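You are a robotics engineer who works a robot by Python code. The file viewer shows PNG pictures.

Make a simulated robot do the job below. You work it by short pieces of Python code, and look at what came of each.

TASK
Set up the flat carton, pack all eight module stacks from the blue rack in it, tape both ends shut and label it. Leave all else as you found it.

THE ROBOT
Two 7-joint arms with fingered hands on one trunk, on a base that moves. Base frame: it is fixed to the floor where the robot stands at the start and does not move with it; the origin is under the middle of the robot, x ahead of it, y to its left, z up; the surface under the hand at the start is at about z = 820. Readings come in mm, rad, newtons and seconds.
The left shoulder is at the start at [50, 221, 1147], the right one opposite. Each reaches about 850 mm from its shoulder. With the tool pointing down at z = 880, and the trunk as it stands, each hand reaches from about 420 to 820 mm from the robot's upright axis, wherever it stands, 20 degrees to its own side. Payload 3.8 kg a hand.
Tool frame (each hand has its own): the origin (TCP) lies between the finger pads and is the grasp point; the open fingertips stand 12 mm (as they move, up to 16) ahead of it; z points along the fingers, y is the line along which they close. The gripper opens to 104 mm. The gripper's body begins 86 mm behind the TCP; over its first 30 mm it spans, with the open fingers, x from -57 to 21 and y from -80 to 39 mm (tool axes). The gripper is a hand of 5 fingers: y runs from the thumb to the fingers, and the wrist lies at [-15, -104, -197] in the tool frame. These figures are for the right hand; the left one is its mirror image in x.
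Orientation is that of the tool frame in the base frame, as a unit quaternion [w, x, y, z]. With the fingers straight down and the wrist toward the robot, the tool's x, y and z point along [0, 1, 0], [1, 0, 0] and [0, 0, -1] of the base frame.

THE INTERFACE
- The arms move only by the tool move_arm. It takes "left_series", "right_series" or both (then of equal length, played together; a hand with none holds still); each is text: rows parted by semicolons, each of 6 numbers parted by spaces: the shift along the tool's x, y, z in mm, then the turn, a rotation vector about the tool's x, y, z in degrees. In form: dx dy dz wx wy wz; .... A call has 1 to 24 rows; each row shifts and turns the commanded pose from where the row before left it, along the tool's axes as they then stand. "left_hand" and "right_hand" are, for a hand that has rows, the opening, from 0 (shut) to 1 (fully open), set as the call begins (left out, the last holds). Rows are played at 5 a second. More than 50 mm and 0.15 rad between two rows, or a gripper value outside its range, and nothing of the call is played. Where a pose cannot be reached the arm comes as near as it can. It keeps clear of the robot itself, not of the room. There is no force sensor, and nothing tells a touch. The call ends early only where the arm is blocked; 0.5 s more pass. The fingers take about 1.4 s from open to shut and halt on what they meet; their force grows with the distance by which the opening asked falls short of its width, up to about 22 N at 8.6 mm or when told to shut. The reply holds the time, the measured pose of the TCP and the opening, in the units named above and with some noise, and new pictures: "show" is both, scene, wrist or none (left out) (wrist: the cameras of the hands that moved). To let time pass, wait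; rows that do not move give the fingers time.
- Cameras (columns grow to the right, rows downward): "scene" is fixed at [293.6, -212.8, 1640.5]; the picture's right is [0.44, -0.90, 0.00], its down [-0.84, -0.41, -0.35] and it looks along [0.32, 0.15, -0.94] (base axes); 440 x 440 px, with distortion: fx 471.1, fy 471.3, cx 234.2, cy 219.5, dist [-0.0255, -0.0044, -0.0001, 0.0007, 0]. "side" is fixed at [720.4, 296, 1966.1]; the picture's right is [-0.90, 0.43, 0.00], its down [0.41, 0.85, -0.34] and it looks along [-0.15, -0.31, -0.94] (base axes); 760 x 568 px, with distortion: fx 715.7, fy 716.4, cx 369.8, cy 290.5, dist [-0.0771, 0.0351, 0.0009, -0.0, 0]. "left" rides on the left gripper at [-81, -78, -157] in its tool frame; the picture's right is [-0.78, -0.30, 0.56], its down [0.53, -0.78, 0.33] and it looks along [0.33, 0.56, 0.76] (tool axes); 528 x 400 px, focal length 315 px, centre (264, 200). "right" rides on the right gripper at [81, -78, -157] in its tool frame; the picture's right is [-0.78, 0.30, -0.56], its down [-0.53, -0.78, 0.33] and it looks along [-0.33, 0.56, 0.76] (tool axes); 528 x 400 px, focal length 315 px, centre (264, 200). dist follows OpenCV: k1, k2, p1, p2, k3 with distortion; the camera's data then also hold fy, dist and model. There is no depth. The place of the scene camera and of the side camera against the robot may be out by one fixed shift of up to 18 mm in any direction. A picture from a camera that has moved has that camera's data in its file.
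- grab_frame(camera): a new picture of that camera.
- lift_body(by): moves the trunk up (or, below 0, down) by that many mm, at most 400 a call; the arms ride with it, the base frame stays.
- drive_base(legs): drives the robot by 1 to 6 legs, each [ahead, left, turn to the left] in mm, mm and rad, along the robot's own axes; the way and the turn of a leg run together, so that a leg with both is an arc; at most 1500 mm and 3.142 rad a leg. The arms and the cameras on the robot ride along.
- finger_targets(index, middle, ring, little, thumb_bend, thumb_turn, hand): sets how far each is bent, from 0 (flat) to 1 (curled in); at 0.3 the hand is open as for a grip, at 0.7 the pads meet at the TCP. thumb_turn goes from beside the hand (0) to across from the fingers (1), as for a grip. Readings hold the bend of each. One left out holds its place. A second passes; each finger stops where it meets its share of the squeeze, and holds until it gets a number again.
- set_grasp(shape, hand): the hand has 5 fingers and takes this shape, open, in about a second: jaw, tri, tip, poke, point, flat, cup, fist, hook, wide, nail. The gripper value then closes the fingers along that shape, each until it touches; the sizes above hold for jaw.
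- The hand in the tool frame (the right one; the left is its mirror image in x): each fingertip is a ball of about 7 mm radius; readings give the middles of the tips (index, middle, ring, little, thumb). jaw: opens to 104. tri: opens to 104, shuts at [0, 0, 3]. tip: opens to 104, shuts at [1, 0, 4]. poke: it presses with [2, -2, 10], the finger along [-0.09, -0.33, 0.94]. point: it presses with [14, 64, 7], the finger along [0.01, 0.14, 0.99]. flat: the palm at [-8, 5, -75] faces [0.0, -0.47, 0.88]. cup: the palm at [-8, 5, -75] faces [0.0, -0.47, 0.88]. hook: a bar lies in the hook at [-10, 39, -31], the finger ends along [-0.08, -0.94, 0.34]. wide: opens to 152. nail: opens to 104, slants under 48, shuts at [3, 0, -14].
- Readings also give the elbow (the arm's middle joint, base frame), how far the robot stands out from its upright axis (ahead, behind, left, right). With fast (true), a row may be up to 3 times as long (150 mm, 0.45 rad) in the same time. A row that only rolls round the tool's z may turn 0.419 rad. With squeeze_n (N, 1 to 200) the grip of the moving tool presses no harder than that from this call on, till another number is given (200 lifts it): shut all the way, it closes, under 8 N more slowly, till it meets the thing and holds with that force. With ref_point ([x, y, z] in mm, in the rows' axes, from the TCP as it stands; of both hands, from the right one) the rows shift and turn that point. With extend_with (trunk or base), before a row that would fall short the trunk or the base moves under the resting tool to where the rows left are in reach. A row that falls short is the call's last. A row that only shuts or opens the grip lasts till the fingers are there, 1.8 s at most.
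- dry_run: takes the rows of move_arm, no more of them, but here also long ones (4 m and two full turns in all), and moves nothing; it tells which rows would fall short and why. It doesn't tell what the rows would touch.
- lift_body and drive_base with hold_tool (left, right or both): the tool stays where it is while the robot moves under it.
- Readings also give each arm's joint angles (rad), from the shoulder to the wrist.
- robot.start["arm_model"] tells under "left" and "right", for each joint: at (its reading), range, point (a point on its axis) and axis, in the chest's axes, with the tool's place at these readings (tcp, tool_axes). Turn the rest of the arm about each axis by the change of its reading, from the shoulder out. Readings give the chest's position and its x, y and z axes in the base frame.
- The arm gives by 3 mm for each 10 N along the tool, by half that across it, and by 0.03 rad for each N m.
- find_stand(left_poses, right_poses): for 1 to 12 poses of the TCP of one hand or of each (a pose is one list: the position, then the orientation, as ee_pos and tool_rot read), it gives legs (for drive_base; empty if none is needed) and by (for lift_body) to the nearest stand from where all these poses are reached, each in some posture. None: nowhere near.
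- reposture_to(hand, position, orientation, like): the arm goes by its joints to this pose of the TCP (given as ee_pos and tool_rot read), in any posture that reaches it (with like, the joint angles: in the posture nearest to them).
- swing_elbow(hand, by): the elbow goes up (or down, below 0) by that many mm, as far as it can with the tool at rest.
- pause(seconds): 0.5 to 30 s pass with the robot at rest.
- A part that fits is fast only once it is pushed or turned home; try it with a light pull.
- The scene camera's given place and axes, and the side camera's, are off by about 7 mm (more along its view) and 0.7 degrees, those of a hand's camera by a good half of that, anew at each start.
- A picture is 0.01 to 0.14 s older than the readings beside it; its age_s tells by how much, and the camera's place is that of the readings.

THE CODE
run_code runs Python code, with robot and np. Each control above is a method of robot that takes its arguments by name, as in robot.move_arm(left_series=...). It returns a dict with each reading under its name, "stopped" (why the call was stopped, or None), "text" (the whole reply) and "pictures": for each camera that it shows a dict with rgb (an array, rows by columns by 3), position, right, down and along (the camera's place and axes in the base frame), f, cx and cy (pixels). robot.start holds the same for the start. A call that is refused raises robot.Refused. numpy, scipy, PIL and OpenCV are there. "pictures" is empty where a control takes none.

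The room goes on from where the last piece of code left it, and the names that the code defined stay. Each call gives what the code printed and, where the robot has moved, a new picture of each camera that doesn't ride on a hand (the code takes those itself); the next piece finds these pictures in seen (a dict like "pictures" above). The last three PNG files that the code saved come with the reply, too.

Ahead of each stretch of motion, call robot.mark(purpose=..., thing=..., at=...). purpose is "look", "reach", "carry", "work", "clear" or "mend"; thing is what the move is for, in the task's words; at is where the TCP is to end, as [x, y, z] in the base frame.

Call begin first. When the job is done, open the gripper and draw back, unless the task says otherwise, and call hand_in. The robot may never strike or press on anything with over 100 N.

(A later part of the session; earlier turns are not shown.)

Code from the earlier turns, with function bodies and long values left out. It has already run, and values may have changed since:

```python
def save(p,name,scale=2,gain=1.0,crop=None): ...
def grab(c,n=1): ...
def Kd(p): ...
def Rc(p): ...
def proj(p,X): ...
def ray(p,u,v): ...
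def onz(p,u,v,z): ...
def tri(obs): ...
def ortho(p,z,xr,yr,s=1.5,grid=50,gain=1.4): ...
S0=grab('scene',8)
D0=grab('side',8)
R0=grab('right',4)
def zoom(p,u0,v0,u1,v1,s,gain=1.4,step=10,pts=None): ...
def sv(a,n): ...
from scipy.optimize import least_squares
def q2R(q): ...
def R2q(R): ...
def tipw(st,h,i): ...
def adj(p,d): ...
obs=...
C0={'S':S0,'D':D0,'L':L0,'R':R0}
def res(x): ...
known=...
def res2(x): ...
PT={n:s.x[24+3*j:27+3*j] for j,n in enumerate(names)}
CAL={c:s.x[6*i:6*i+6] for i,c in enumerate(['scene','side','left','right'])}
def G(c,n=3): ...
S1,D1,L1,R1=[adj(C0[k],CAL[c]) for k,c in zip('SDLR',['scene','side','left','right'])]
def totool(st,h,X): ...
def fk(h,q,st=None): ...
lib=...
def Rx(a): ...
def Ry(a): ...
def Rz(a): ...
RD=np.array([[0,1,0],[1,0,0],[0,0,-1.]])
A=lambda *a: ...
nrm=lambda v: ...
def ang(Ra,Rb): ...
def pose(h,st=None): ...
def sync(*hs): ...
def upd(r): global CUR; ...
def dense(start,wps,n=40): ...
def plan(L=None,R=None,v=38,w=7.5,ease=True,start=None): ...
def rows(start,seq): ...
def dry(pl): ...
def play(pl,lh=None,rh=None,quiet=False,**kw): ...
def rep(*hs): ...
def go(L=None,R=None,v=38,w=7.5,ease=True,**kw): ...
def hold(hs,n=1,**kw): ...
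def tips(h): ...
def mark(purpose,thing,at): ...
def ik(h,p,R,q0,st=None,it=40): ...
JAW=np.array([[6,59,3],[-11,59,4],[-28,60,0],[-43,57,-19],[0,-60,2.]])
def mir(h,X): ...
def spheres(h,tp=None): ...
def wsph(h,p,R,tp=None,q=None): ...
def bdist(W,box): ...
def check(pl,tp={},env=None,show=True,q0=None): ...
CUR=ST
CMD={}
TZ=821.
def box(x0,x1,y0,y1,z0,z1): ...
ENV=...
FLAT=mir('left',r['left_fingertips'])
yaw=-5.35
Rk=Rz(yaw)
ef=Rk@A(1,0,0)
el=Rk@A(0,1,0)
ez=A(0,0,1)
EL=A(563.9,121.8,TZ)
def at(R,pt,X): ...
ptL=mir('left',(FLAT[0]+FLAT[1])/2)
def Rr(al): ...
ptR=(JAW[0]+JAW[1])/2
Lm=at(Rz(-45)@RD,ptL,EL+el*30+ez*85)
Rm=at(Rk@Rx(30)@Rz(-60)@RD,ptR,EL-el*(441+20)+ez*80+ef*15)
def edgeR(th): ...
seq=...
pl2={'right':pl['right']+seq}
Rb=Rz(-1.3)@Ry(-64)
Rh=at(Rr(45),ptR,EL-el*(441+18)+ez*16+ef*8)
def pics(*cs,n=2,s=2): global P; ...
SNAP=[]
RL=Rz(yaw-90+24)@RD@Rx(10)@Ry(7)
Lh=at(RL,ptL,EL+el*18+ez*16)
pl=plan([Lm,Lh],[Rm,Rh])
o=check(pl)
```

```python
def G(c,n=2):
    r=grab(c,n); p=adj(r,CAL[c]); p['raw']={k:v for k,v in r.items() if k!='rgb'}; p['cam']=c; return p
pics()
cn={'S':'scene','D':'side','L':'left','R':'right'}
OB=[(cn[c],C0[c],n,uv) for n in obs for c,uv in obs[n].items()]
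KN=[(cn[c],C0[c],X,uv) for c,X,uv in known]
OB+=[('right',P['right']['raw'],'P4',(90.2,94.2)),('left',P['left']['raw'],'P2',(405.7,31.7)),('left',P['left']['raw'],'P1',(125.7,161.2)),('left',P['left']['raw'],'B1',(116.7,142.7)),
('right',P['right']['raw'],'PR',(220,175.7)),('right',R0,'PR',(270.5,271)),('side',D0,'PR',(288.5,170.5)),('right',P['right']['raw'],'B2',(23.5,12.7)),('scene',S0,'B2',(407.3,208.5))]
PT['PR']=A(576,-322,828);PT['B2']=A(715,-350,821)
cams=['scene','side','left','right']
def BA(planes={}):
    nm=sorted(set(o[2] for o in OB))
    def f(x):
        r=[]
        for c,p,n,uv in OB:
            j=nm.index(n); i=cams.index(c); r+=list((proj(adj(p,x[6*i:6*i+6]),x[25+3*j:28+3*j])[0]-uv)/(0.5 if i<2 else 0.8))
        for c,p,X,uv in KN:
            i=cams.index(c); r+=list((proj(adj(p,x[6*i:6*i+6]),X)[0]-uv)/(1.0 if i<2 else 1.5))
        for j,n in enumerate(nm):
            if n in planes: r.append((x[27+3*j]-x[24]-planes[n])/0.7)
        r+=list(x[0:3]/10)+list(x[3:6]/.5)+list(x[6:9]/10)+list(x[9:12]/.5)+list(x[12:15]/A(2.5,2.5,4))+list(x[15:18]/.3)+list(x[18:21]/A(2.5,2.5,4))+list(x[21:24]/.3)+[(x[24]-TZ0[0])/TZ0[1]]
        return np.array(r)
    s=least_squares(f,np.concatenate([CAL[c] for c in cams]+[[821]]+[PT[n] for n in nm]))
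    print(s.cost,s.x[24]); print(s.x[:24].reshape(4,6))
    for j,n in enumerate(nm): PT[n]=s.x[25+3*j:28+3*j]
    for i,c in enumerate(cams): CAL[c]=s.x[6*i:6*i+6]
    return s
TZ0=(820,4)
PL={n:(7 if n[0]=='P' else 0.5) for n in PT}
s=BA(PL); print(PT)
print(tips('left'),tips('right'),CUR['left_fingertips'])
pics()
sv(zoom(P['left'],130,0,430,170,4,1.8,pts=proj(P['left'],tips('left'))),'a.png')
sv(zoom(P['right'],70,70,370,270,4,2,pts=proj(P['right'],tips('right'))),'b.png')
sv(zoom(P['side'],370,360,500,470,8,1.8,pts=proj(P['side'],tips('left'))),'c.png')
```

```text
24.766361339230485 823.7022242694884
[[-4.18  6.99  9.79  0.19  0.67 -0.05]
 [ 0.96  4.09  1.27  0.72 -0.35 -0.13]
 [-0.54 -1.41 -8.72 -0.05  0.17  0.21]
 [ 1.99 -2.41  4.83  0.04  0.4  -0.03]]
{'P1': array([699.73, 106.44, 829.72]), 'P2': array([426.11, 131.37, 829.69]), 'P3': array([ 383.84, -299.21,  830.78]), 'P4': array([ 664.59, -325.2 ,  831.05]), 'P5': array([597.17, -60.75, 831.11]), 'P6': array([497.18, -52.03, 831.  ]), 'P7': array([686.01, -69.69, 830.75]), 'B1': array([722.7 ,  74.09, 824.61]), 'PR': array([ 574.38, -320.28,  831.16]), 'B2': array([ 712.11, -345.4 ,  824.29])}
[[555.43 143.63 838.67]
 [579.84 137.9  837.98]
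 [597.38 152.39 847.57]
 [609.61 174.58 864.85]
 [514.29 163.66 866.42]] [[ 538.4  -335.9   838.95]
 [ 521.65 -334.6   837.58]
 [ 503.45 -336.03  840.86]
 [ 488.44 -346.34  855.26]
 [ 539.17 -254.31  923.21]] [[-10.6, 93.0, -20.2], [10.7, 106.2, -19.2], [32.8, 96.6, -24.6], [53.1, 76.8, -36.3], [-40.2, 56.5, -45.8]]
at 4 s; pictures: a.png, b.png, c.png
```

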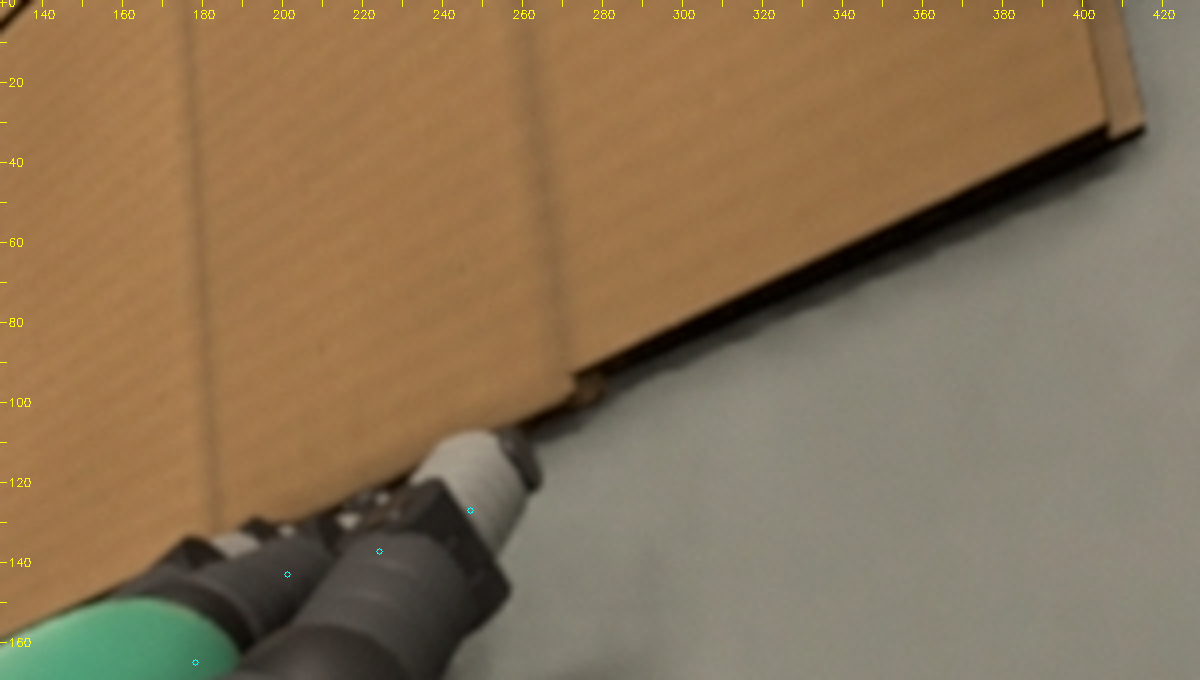

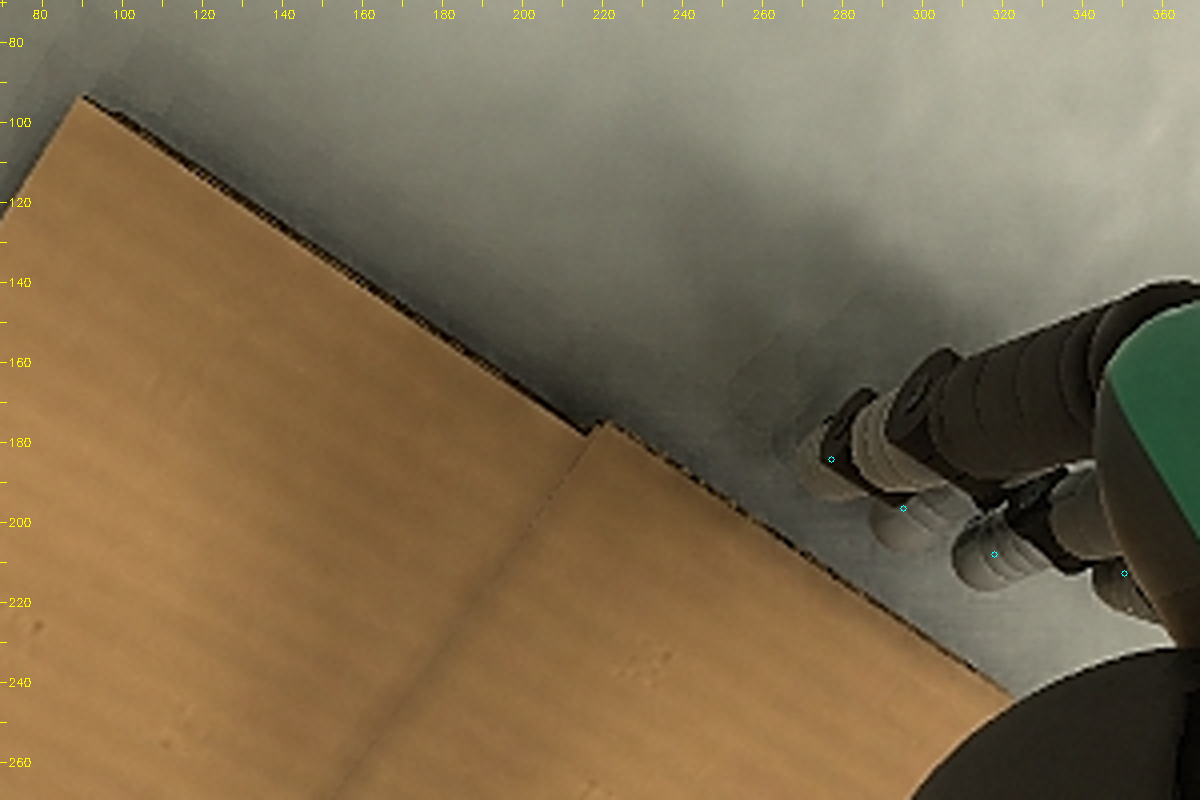

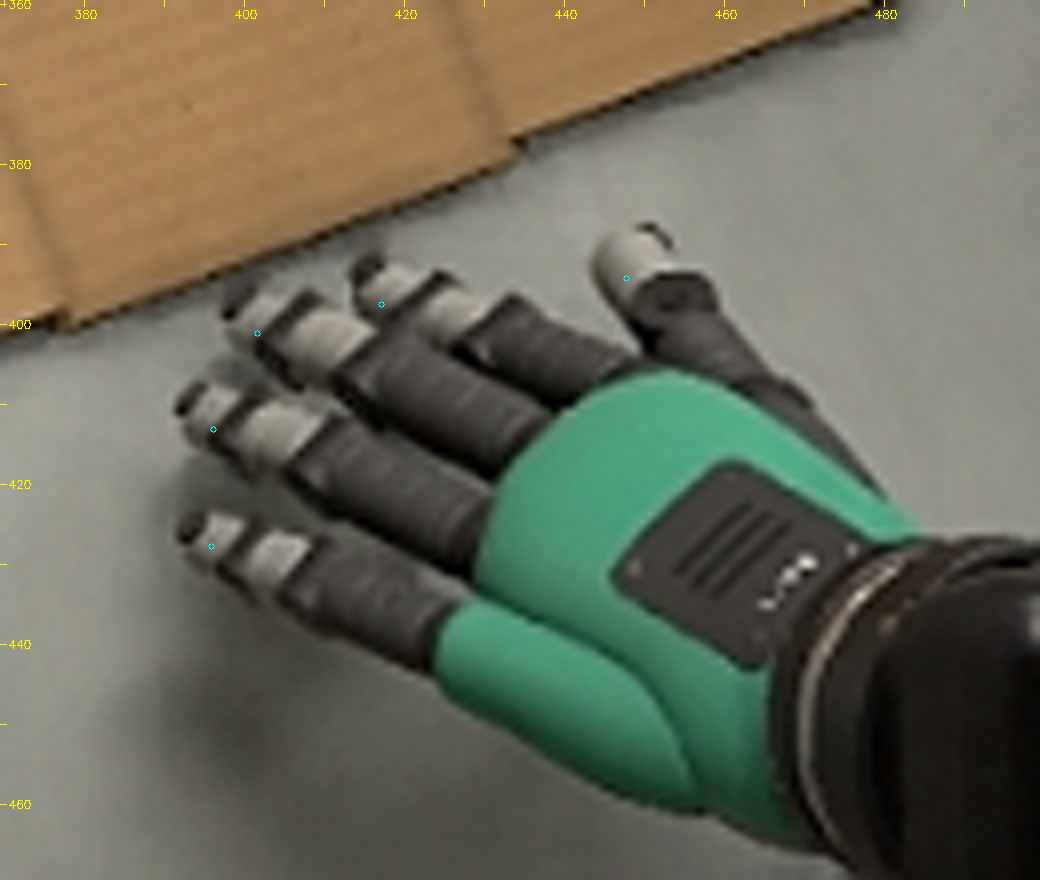

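```python
import re
_play=play
lib=lib.replace("('time_s','left_','right_',","('time_s','left_','right_','left joints allow','right joints allow',")
open('lib.py','w').write(lib); exec(lib)
sync()
EL=A(563,121.8,821)
FLAT=mir('left',CUR['left_fingertips']); ptL=mir('left',(FLAT[0]+FLAT[1])/2)
L1p=at(RL,ptL,EL+el*11+ez*7); R1p=at(Rr(45),ptR,EL-el*(439+11)+ez*7+ef*8)
mark('reach','flat carton',R1p[0])
go([L1p],[R1p],v=5); print(tips('left'),tips('right'),CUR['left_fingertips'],CUR['right_fingertips'])
pics()
sv(zoom(P['left'],130,0,430,200,4,1.8,pts=proj(P['left'],tips('left'))),'a.png')
sv(zoom(P['right'],170,120,370,270,6,2,pts=proj(P['right'],tips('right'))),'b.png')
```

```text
left t=5.5 pos [532.3 229.1 825.9] err [-1.5  -0.56 -0.13] rot err [-0.24  0.16  0.25] w 0.0 bend [0.02, 0.0, 0.0, 0.0, 0.32, 0.0] q [ 0.65  0.57 -0.31  1.63  1.01 -1.56 -0.92]
right t=5.5 pos [ 535.5 -287.5  871.5] err [ 0.34  0.65 -0.69] rot err [-0.12  0.33 -0.23] w 103.4 bend [0.3, 0.3, 0.3, 0.3, 0.3, 0.97] q [ 0.88  0.86 -0.55  1.55 -1.97  1.78 -1.1 ]
[[550.75 135.18 828.56]
 [575.17 129.5  827.8 ]
 [592.71 144.05 837.29]
 [604.95 166.32 854.47]
 [509.66 155.19 856.4 ]] [[ 537.56 -326.75  828.44]
 [ 520.81 -325.33  827.19]
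 [ 502.62 -326.6   830.62]
 [ 487.65 -336.68  845.22]
 [ 539.62 -244.52  912.04]] [[-10.6, 93.0, -20.2], [10.7, 106.2, -19.2], [32.8, 96.6, -24.6], [53.1, 76.8, -36.3], [-40.2, 56.5, -45.8]] [[6.1, 57.9, 3.1], [-10.7, 59.0, 3.9], [-28.7, 58.8, -0.6], [-42.7, 56.7, -19.0], [-0.3, -59.2, 1.7]]
at 6 s; pictures: scene, side, a.png, b.png
```

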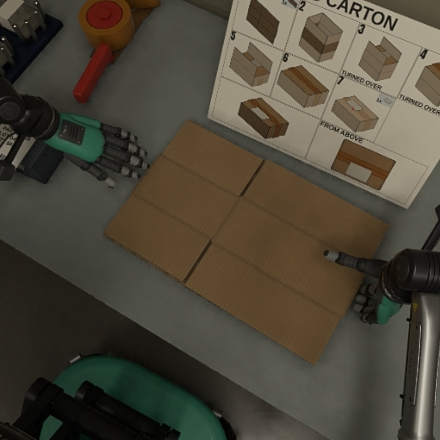

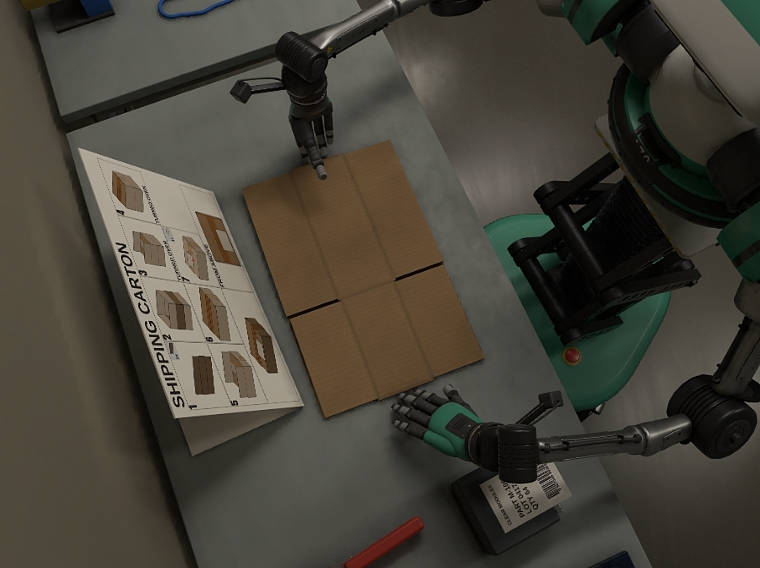

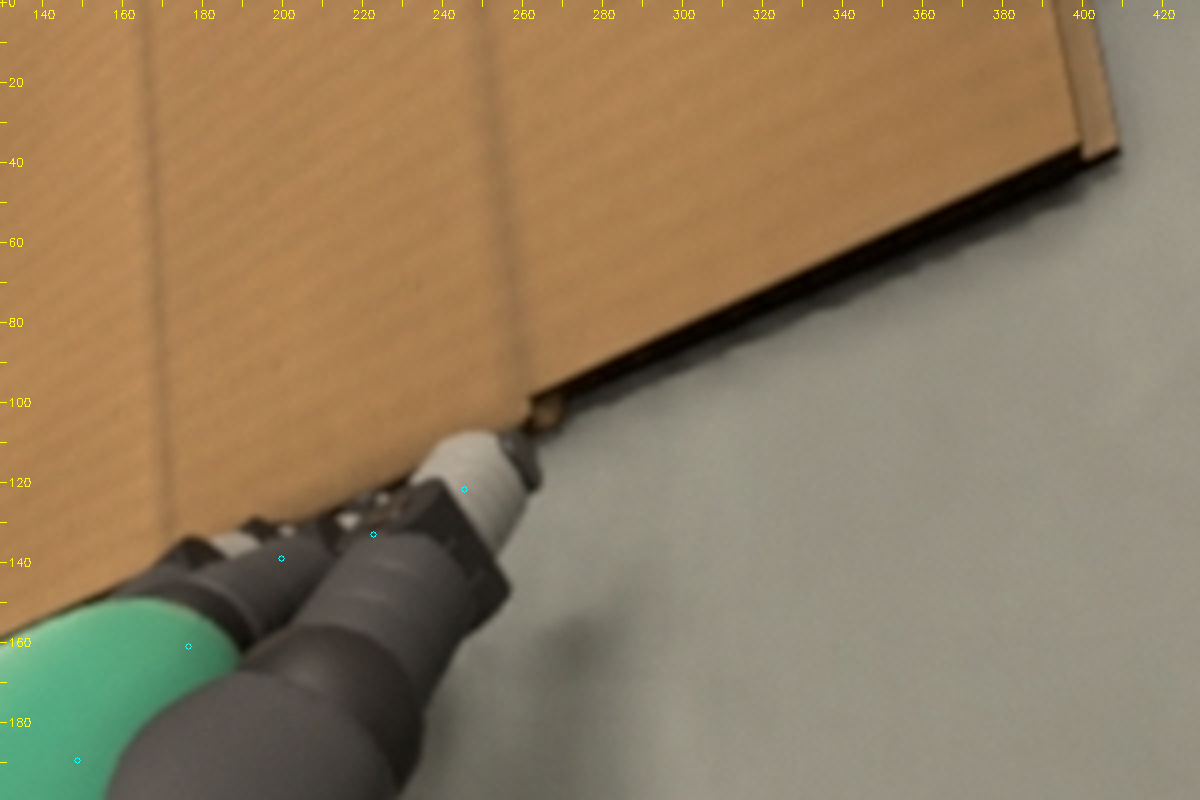

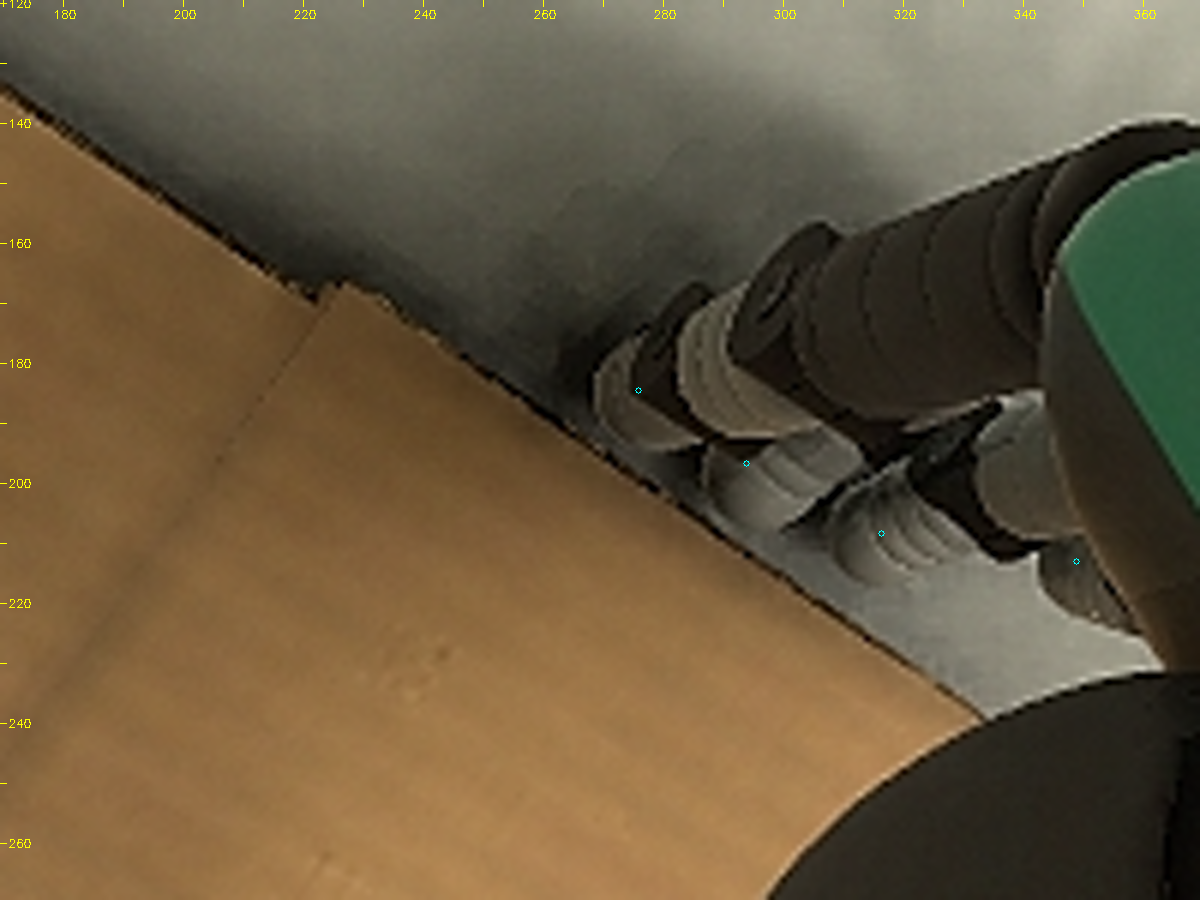

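```python
def grab(c,n=1):
    ps=[robot.grab_frame(camera=c)['pictures'][c] for i in range(n)]
    p=dict(ps[0]); p['rgb']=np.mean([q['rgb'].astype(float) for q in ps],0)
    for k in ('position','right','down','along'): p[k]=np.mean([q[k] for q in ps],0)
    return p
print(robot.grab_frame(camera='right').keys())
def sh(h,d,base=None): p,R=base or CMD[h]; return (p+np.array(d,float),R)
mark('work','flat carton',CMD['right'][0]+el*10+ez*12)
go([sh('left',-ez*1.),sh('left',-ez*1-el*1)],[sh('right',-ez*1.+el*3),sh('right',-ez*1.+el*9)],v=4)
print(CUR['left_fingertips'],CUR['right_fingertips'])
pics()
sv(zoom(P['left'],130,0,430,200,4,1.8,pts=proj(P['left'],tips('left'))),'a.png')
sv(zoom(P['right'],170,120,370,270,6,2,pts=proj(P['right'],tips('right'))),'b.png')
```

```text
dict_keys(['stopped', 'text', 'taken', 'pictures'])
left t=6.5 pos [532.8 228.6 825.9] err [-0.91 -0.06  0.87] rot err [-0.22  0.04  0.35] w 0.0 bend [0.02, 0.01, 0.0, 0.0, 0.32, 0.0] q [ 0.65  0.57 -0.31  1.62  1.01 -1.56 -0.92]
right t=6.5 pos [ 536.1 -280.8  872.7] err [ 0.11 -1.62  1.51] rot err [-0.49  0.24 -0.27] w 104.2 bend [0.29, 0.3, 0.3, 0.3, 0.3, 0.97] q [ 0.88  0.85 -0.56  1.55 -1.98  1.78 -1.08]
[[-10.6, 93.0, -20.2], [10.3, 105.0, -18.2], [32.8, 96.6, -24.6], [53.1, 76.8, -36.3], [-40.2, 56.5, -45.8]] [[6.1, 59.5, 4.0], [-10.8, 60.1, 2.1], [-28.7, 58.8, -0.6], [-42.7, 56.7, -19.0], [-0.3, -59.2, 1.7]]
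at 7 s; pictures: scene, side, a.png, b.png
```

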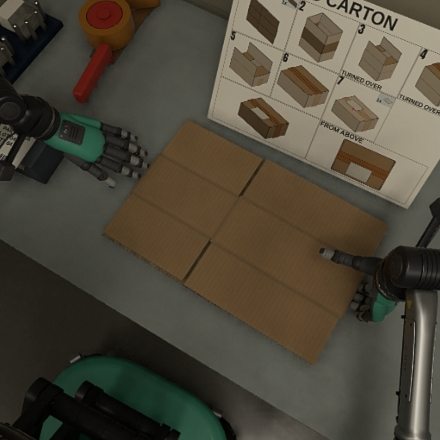

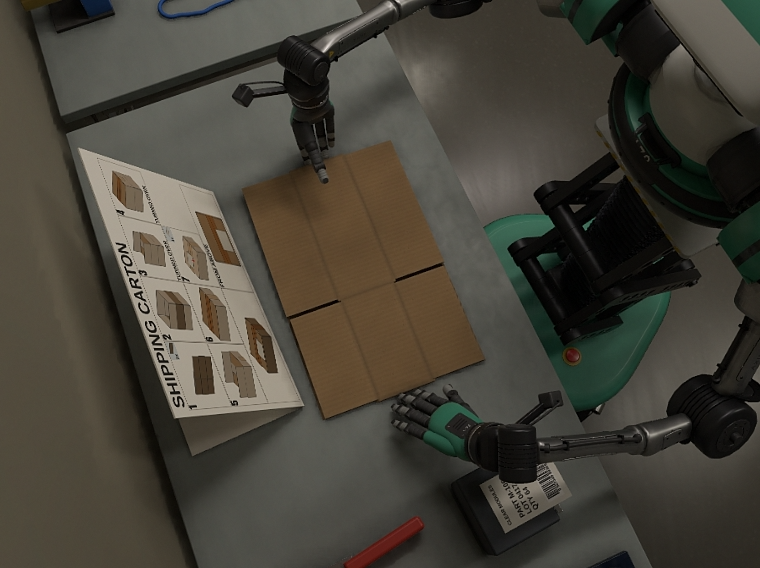

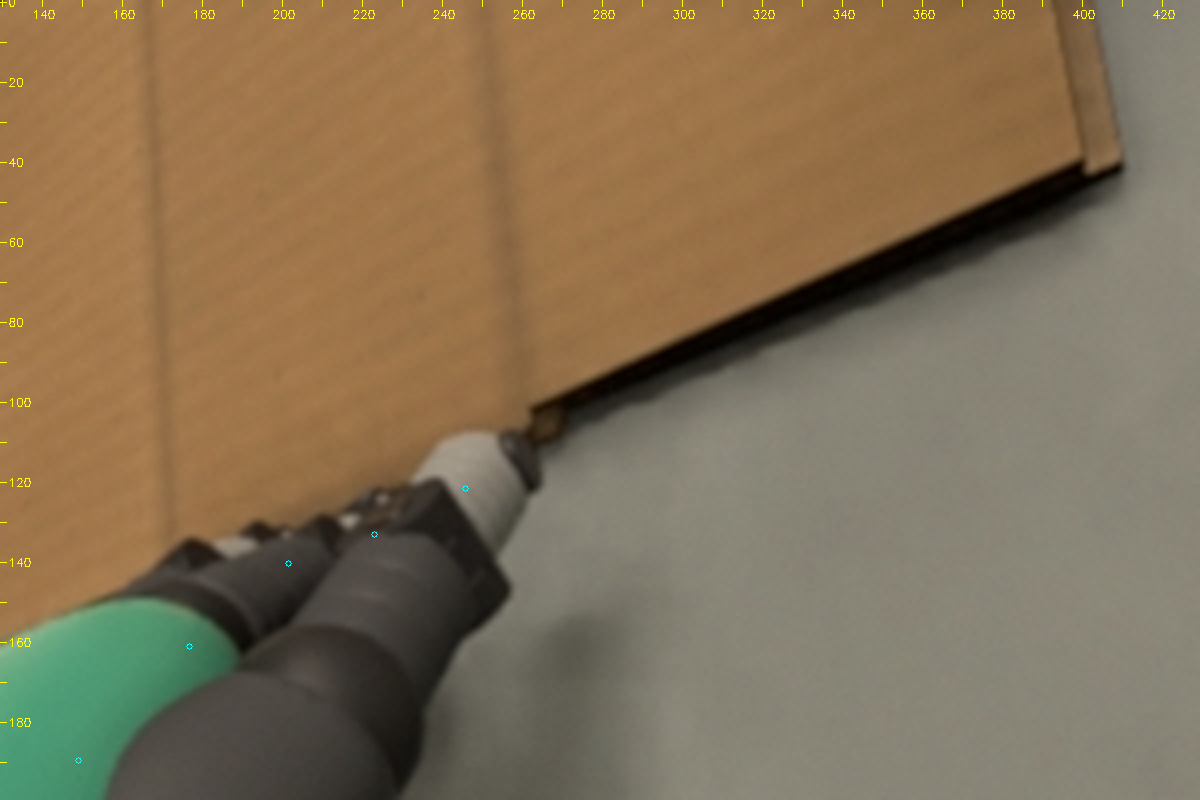

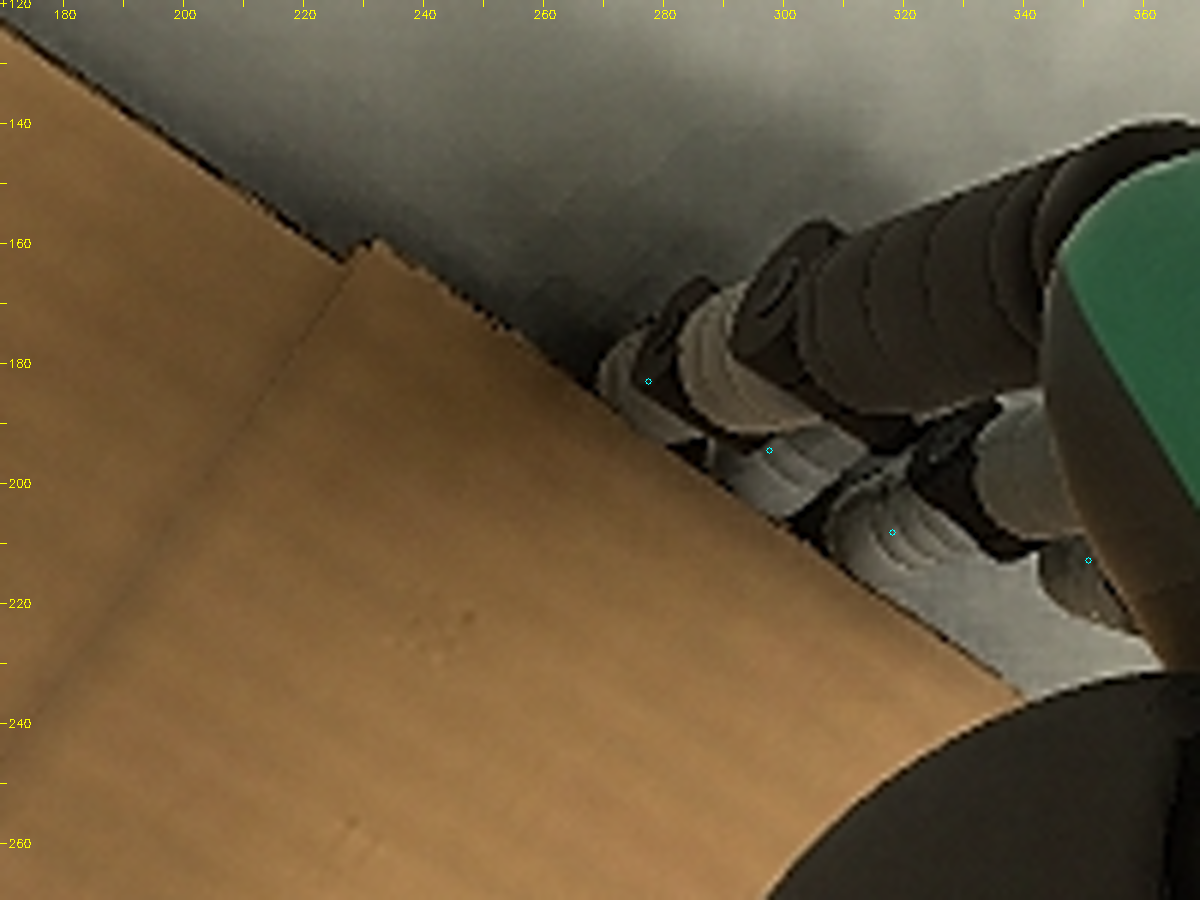

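```python
T0=CMD['right'][0]+CMD['right'][1]@ptR
def arc(th,extra=0,low=0): return T0+el*(180*(1-np.cos(np.radians(th)))+extra)+ez*(180*np.sin(np.radians(th))-low)
wp=[at(Rr(45),ptR,arc(th,e)) for th,e in ((3,.7),(7,1.5),(11,2.2),(15,3))]
mark('work','flat carton',wp[-1][0])
go(R=wp,v=9); rep('left')
print(CUR['left_fingertips'],CUR['right_fingertips'])
pics('left','right')
```

```text
right t=8.4 pos [ 536.  -274.4  916.2] err [-0.85 -4.31 -1.58] rot err [-1.01  0.16 -0.31] w 102.5 bend [0.3, 0.29, 0.3, 0.3, 0.3, 0.97] q [ 1.02  0.89 -0.65  1.58 -1.89  1.83 -1.02]
left t=8.4 pos [533.6 230.1 824.5] err [-0.11  1.44 -0.53] rot err [-0.35 -0.03  0.82] w 0.0 bend [0.01, 0.01, 0.0, 0.0, 0.32, 0.0] q [ 0.65  0.57 -0.31  1.62  1.01 -1.55 -0.92]
[[-10.3, 93.0, -21.0], [10.3, 105.0, -18.2], [32.8, 96.6, -24.6], [53.1, 76.8, -36.3], [-40.2, 56.5, -45.8]] [[6.1, 59.5, 4.0], [-11.4, 59.8, 2.5], [-27.7, 60.6, -0.4], [-42.7, 56.7, -19.0], [-0.3, -59.2, 1.7]]
at 8 s; pictures: scene, side, left.png, right.png
```

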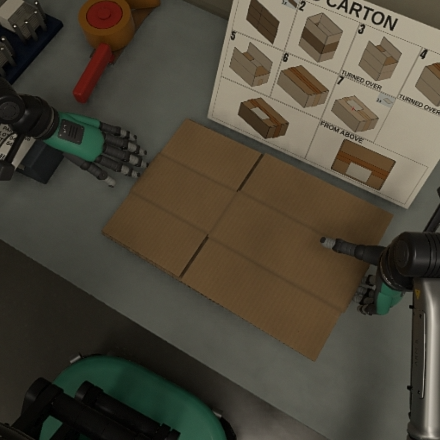

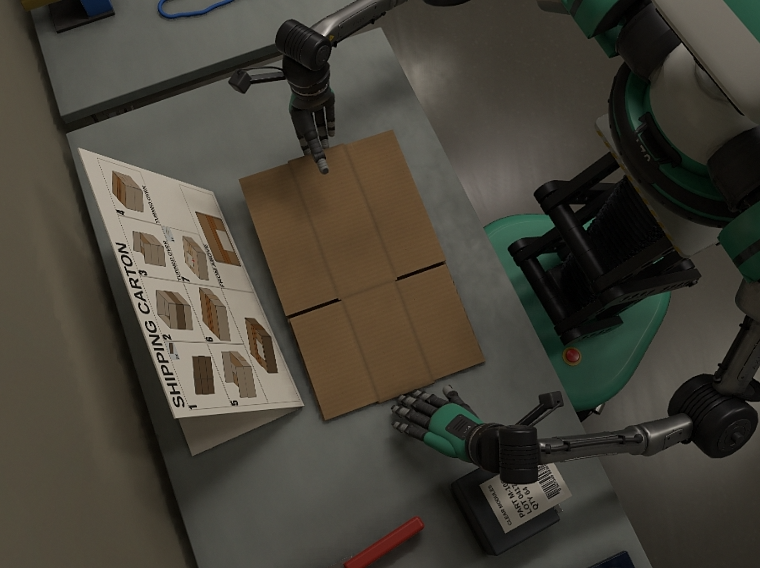

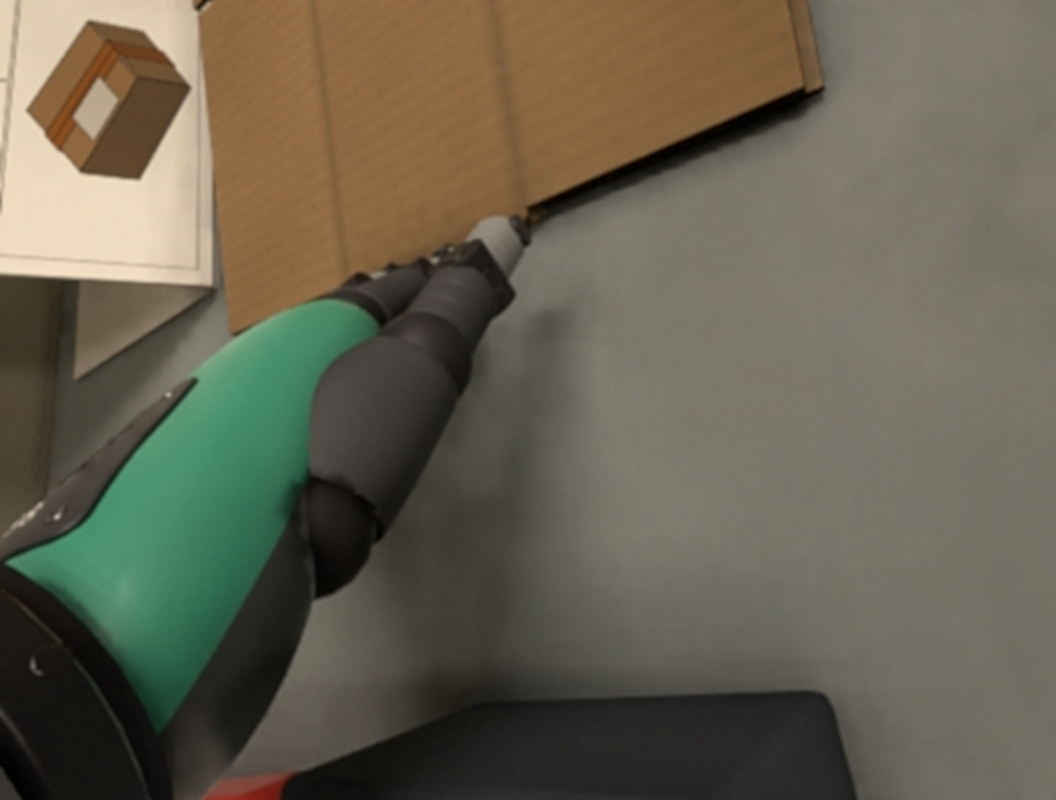

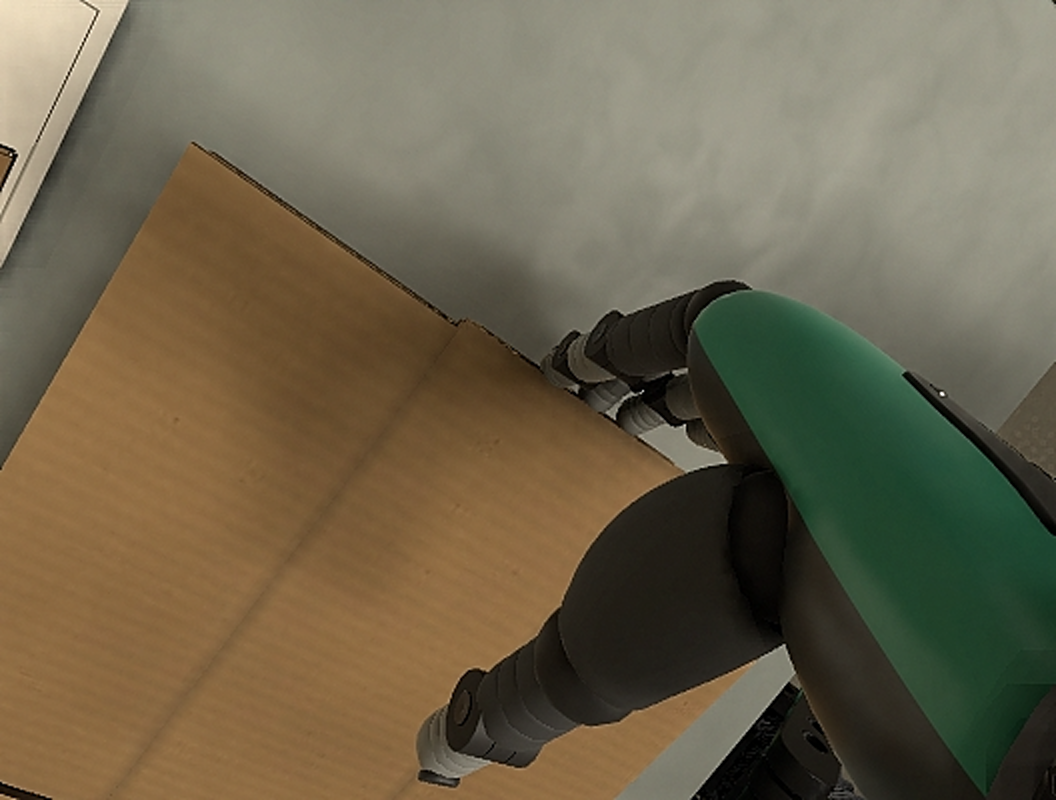

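```python
pics(n=4)
sv(zoom(P['scene'],90,100,420,380,4,1.7),'a.png')
sv(zoom(P['side'],230,120,500,430,4,1.7),'b.png')
sv(zoom(P['left'],230,0,430,130,6,2.5),'c.png')
```

```text
at 8 s; pictures: a.png, b.png, c.png
```

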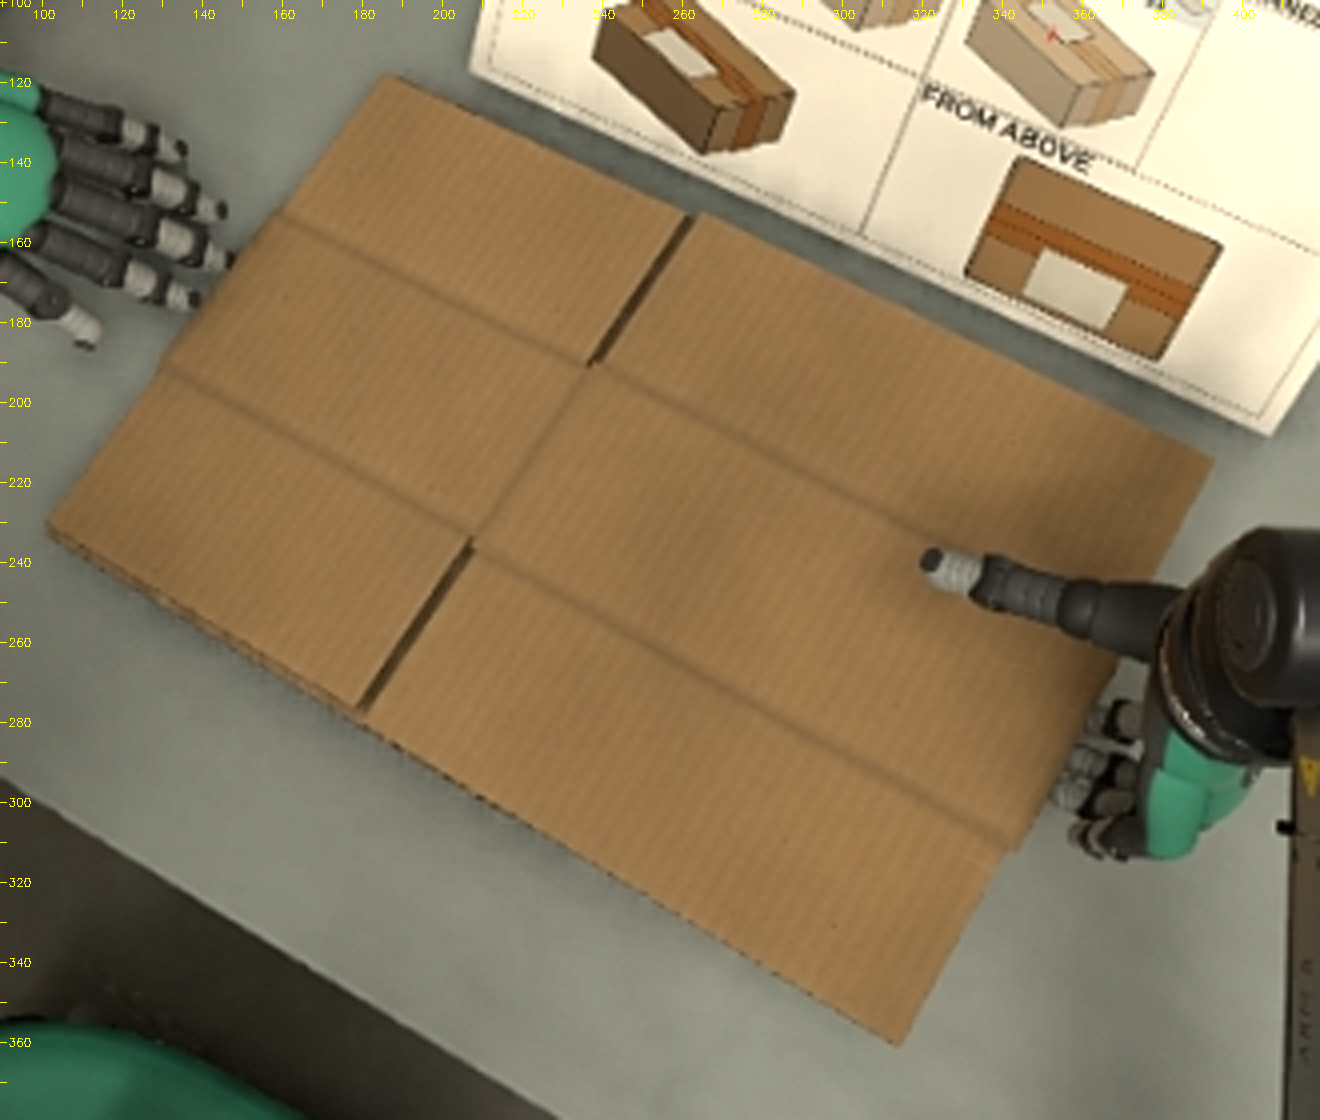

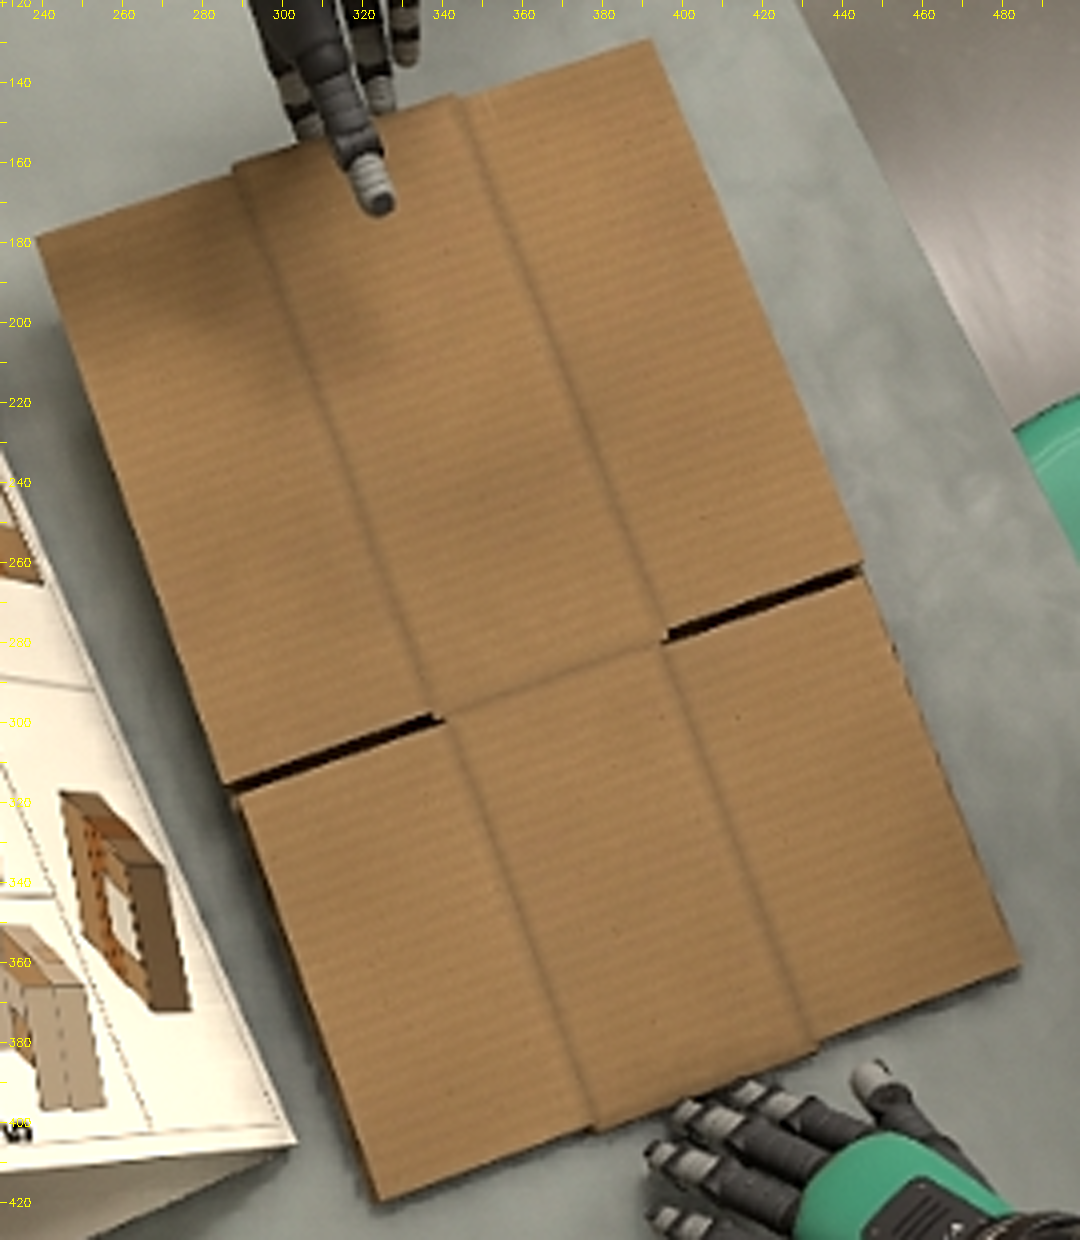

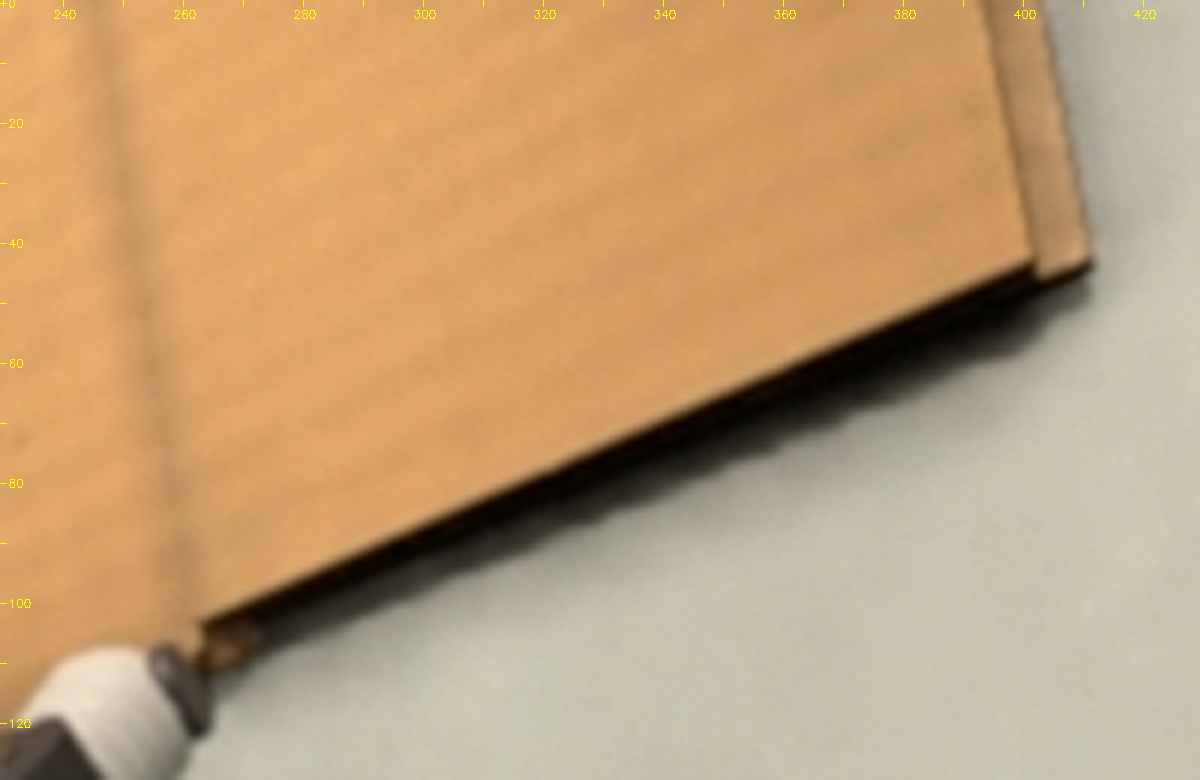

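```python
S,D=P['scene'],P['side']
for n,a,b in [('P1',(185.8,117.8),(325.3,419.8)),('P2',(101.5,230.8),(484.5,360.8)),('P3',(314.5,361.3),(392.5,129)),('P4',(393.3,214.5),(238.3,178.8)),('P5',(237.5,190.3),(339,298.5)),('P6',(207.8,235),(396,278.8))]:
    X,e=tri([(S,*a),(D,*b)]); X0,_=tri([(S,*obs[n]['S']),(D,*obs[n]['D'])]); print(n,X,X-X0,np.round(e,1))
print(tips('right'))
a=zoom(S0,95,222,225,312,9,1.9,0); b=zoom(S,93,219,223,309,9,1.9,0); sv(np.vstack([a,b]),'a.png')
```

```text
P1 [701.32 110.05 829.42] [0.85 3.65 1.3 ] [0.5 0.5]
P2 [427.3  136.19 826.59] [ 1.55  4.96 -1.34] [0.2 0.2]
P3 [ 382.43 -292.67  873.53] [-1.46  6.38 42.03] [0. 0.]
P4 [ 664.15 -319.42  874.7 ] [-0.42  5.23 42.31] [0.2 0.2]
P5 [597.57 -55.68 851.71] [ 0.6   5.5  19.86] [0.5 0.5]
P6 [498.39 -46.16 851.41] [ 1.26  5.72 18.28] [0. 0.]
[[ 538.07 -314.84  872.  ]
 [ 520.53 -314.36  872.89]
 [ 504.06 -315.33  874.43]
 [ 488.15 -323.91  890.54]
 [ 540.06 -230.81  956.09]]
at 8 s; pictures: a.png
```

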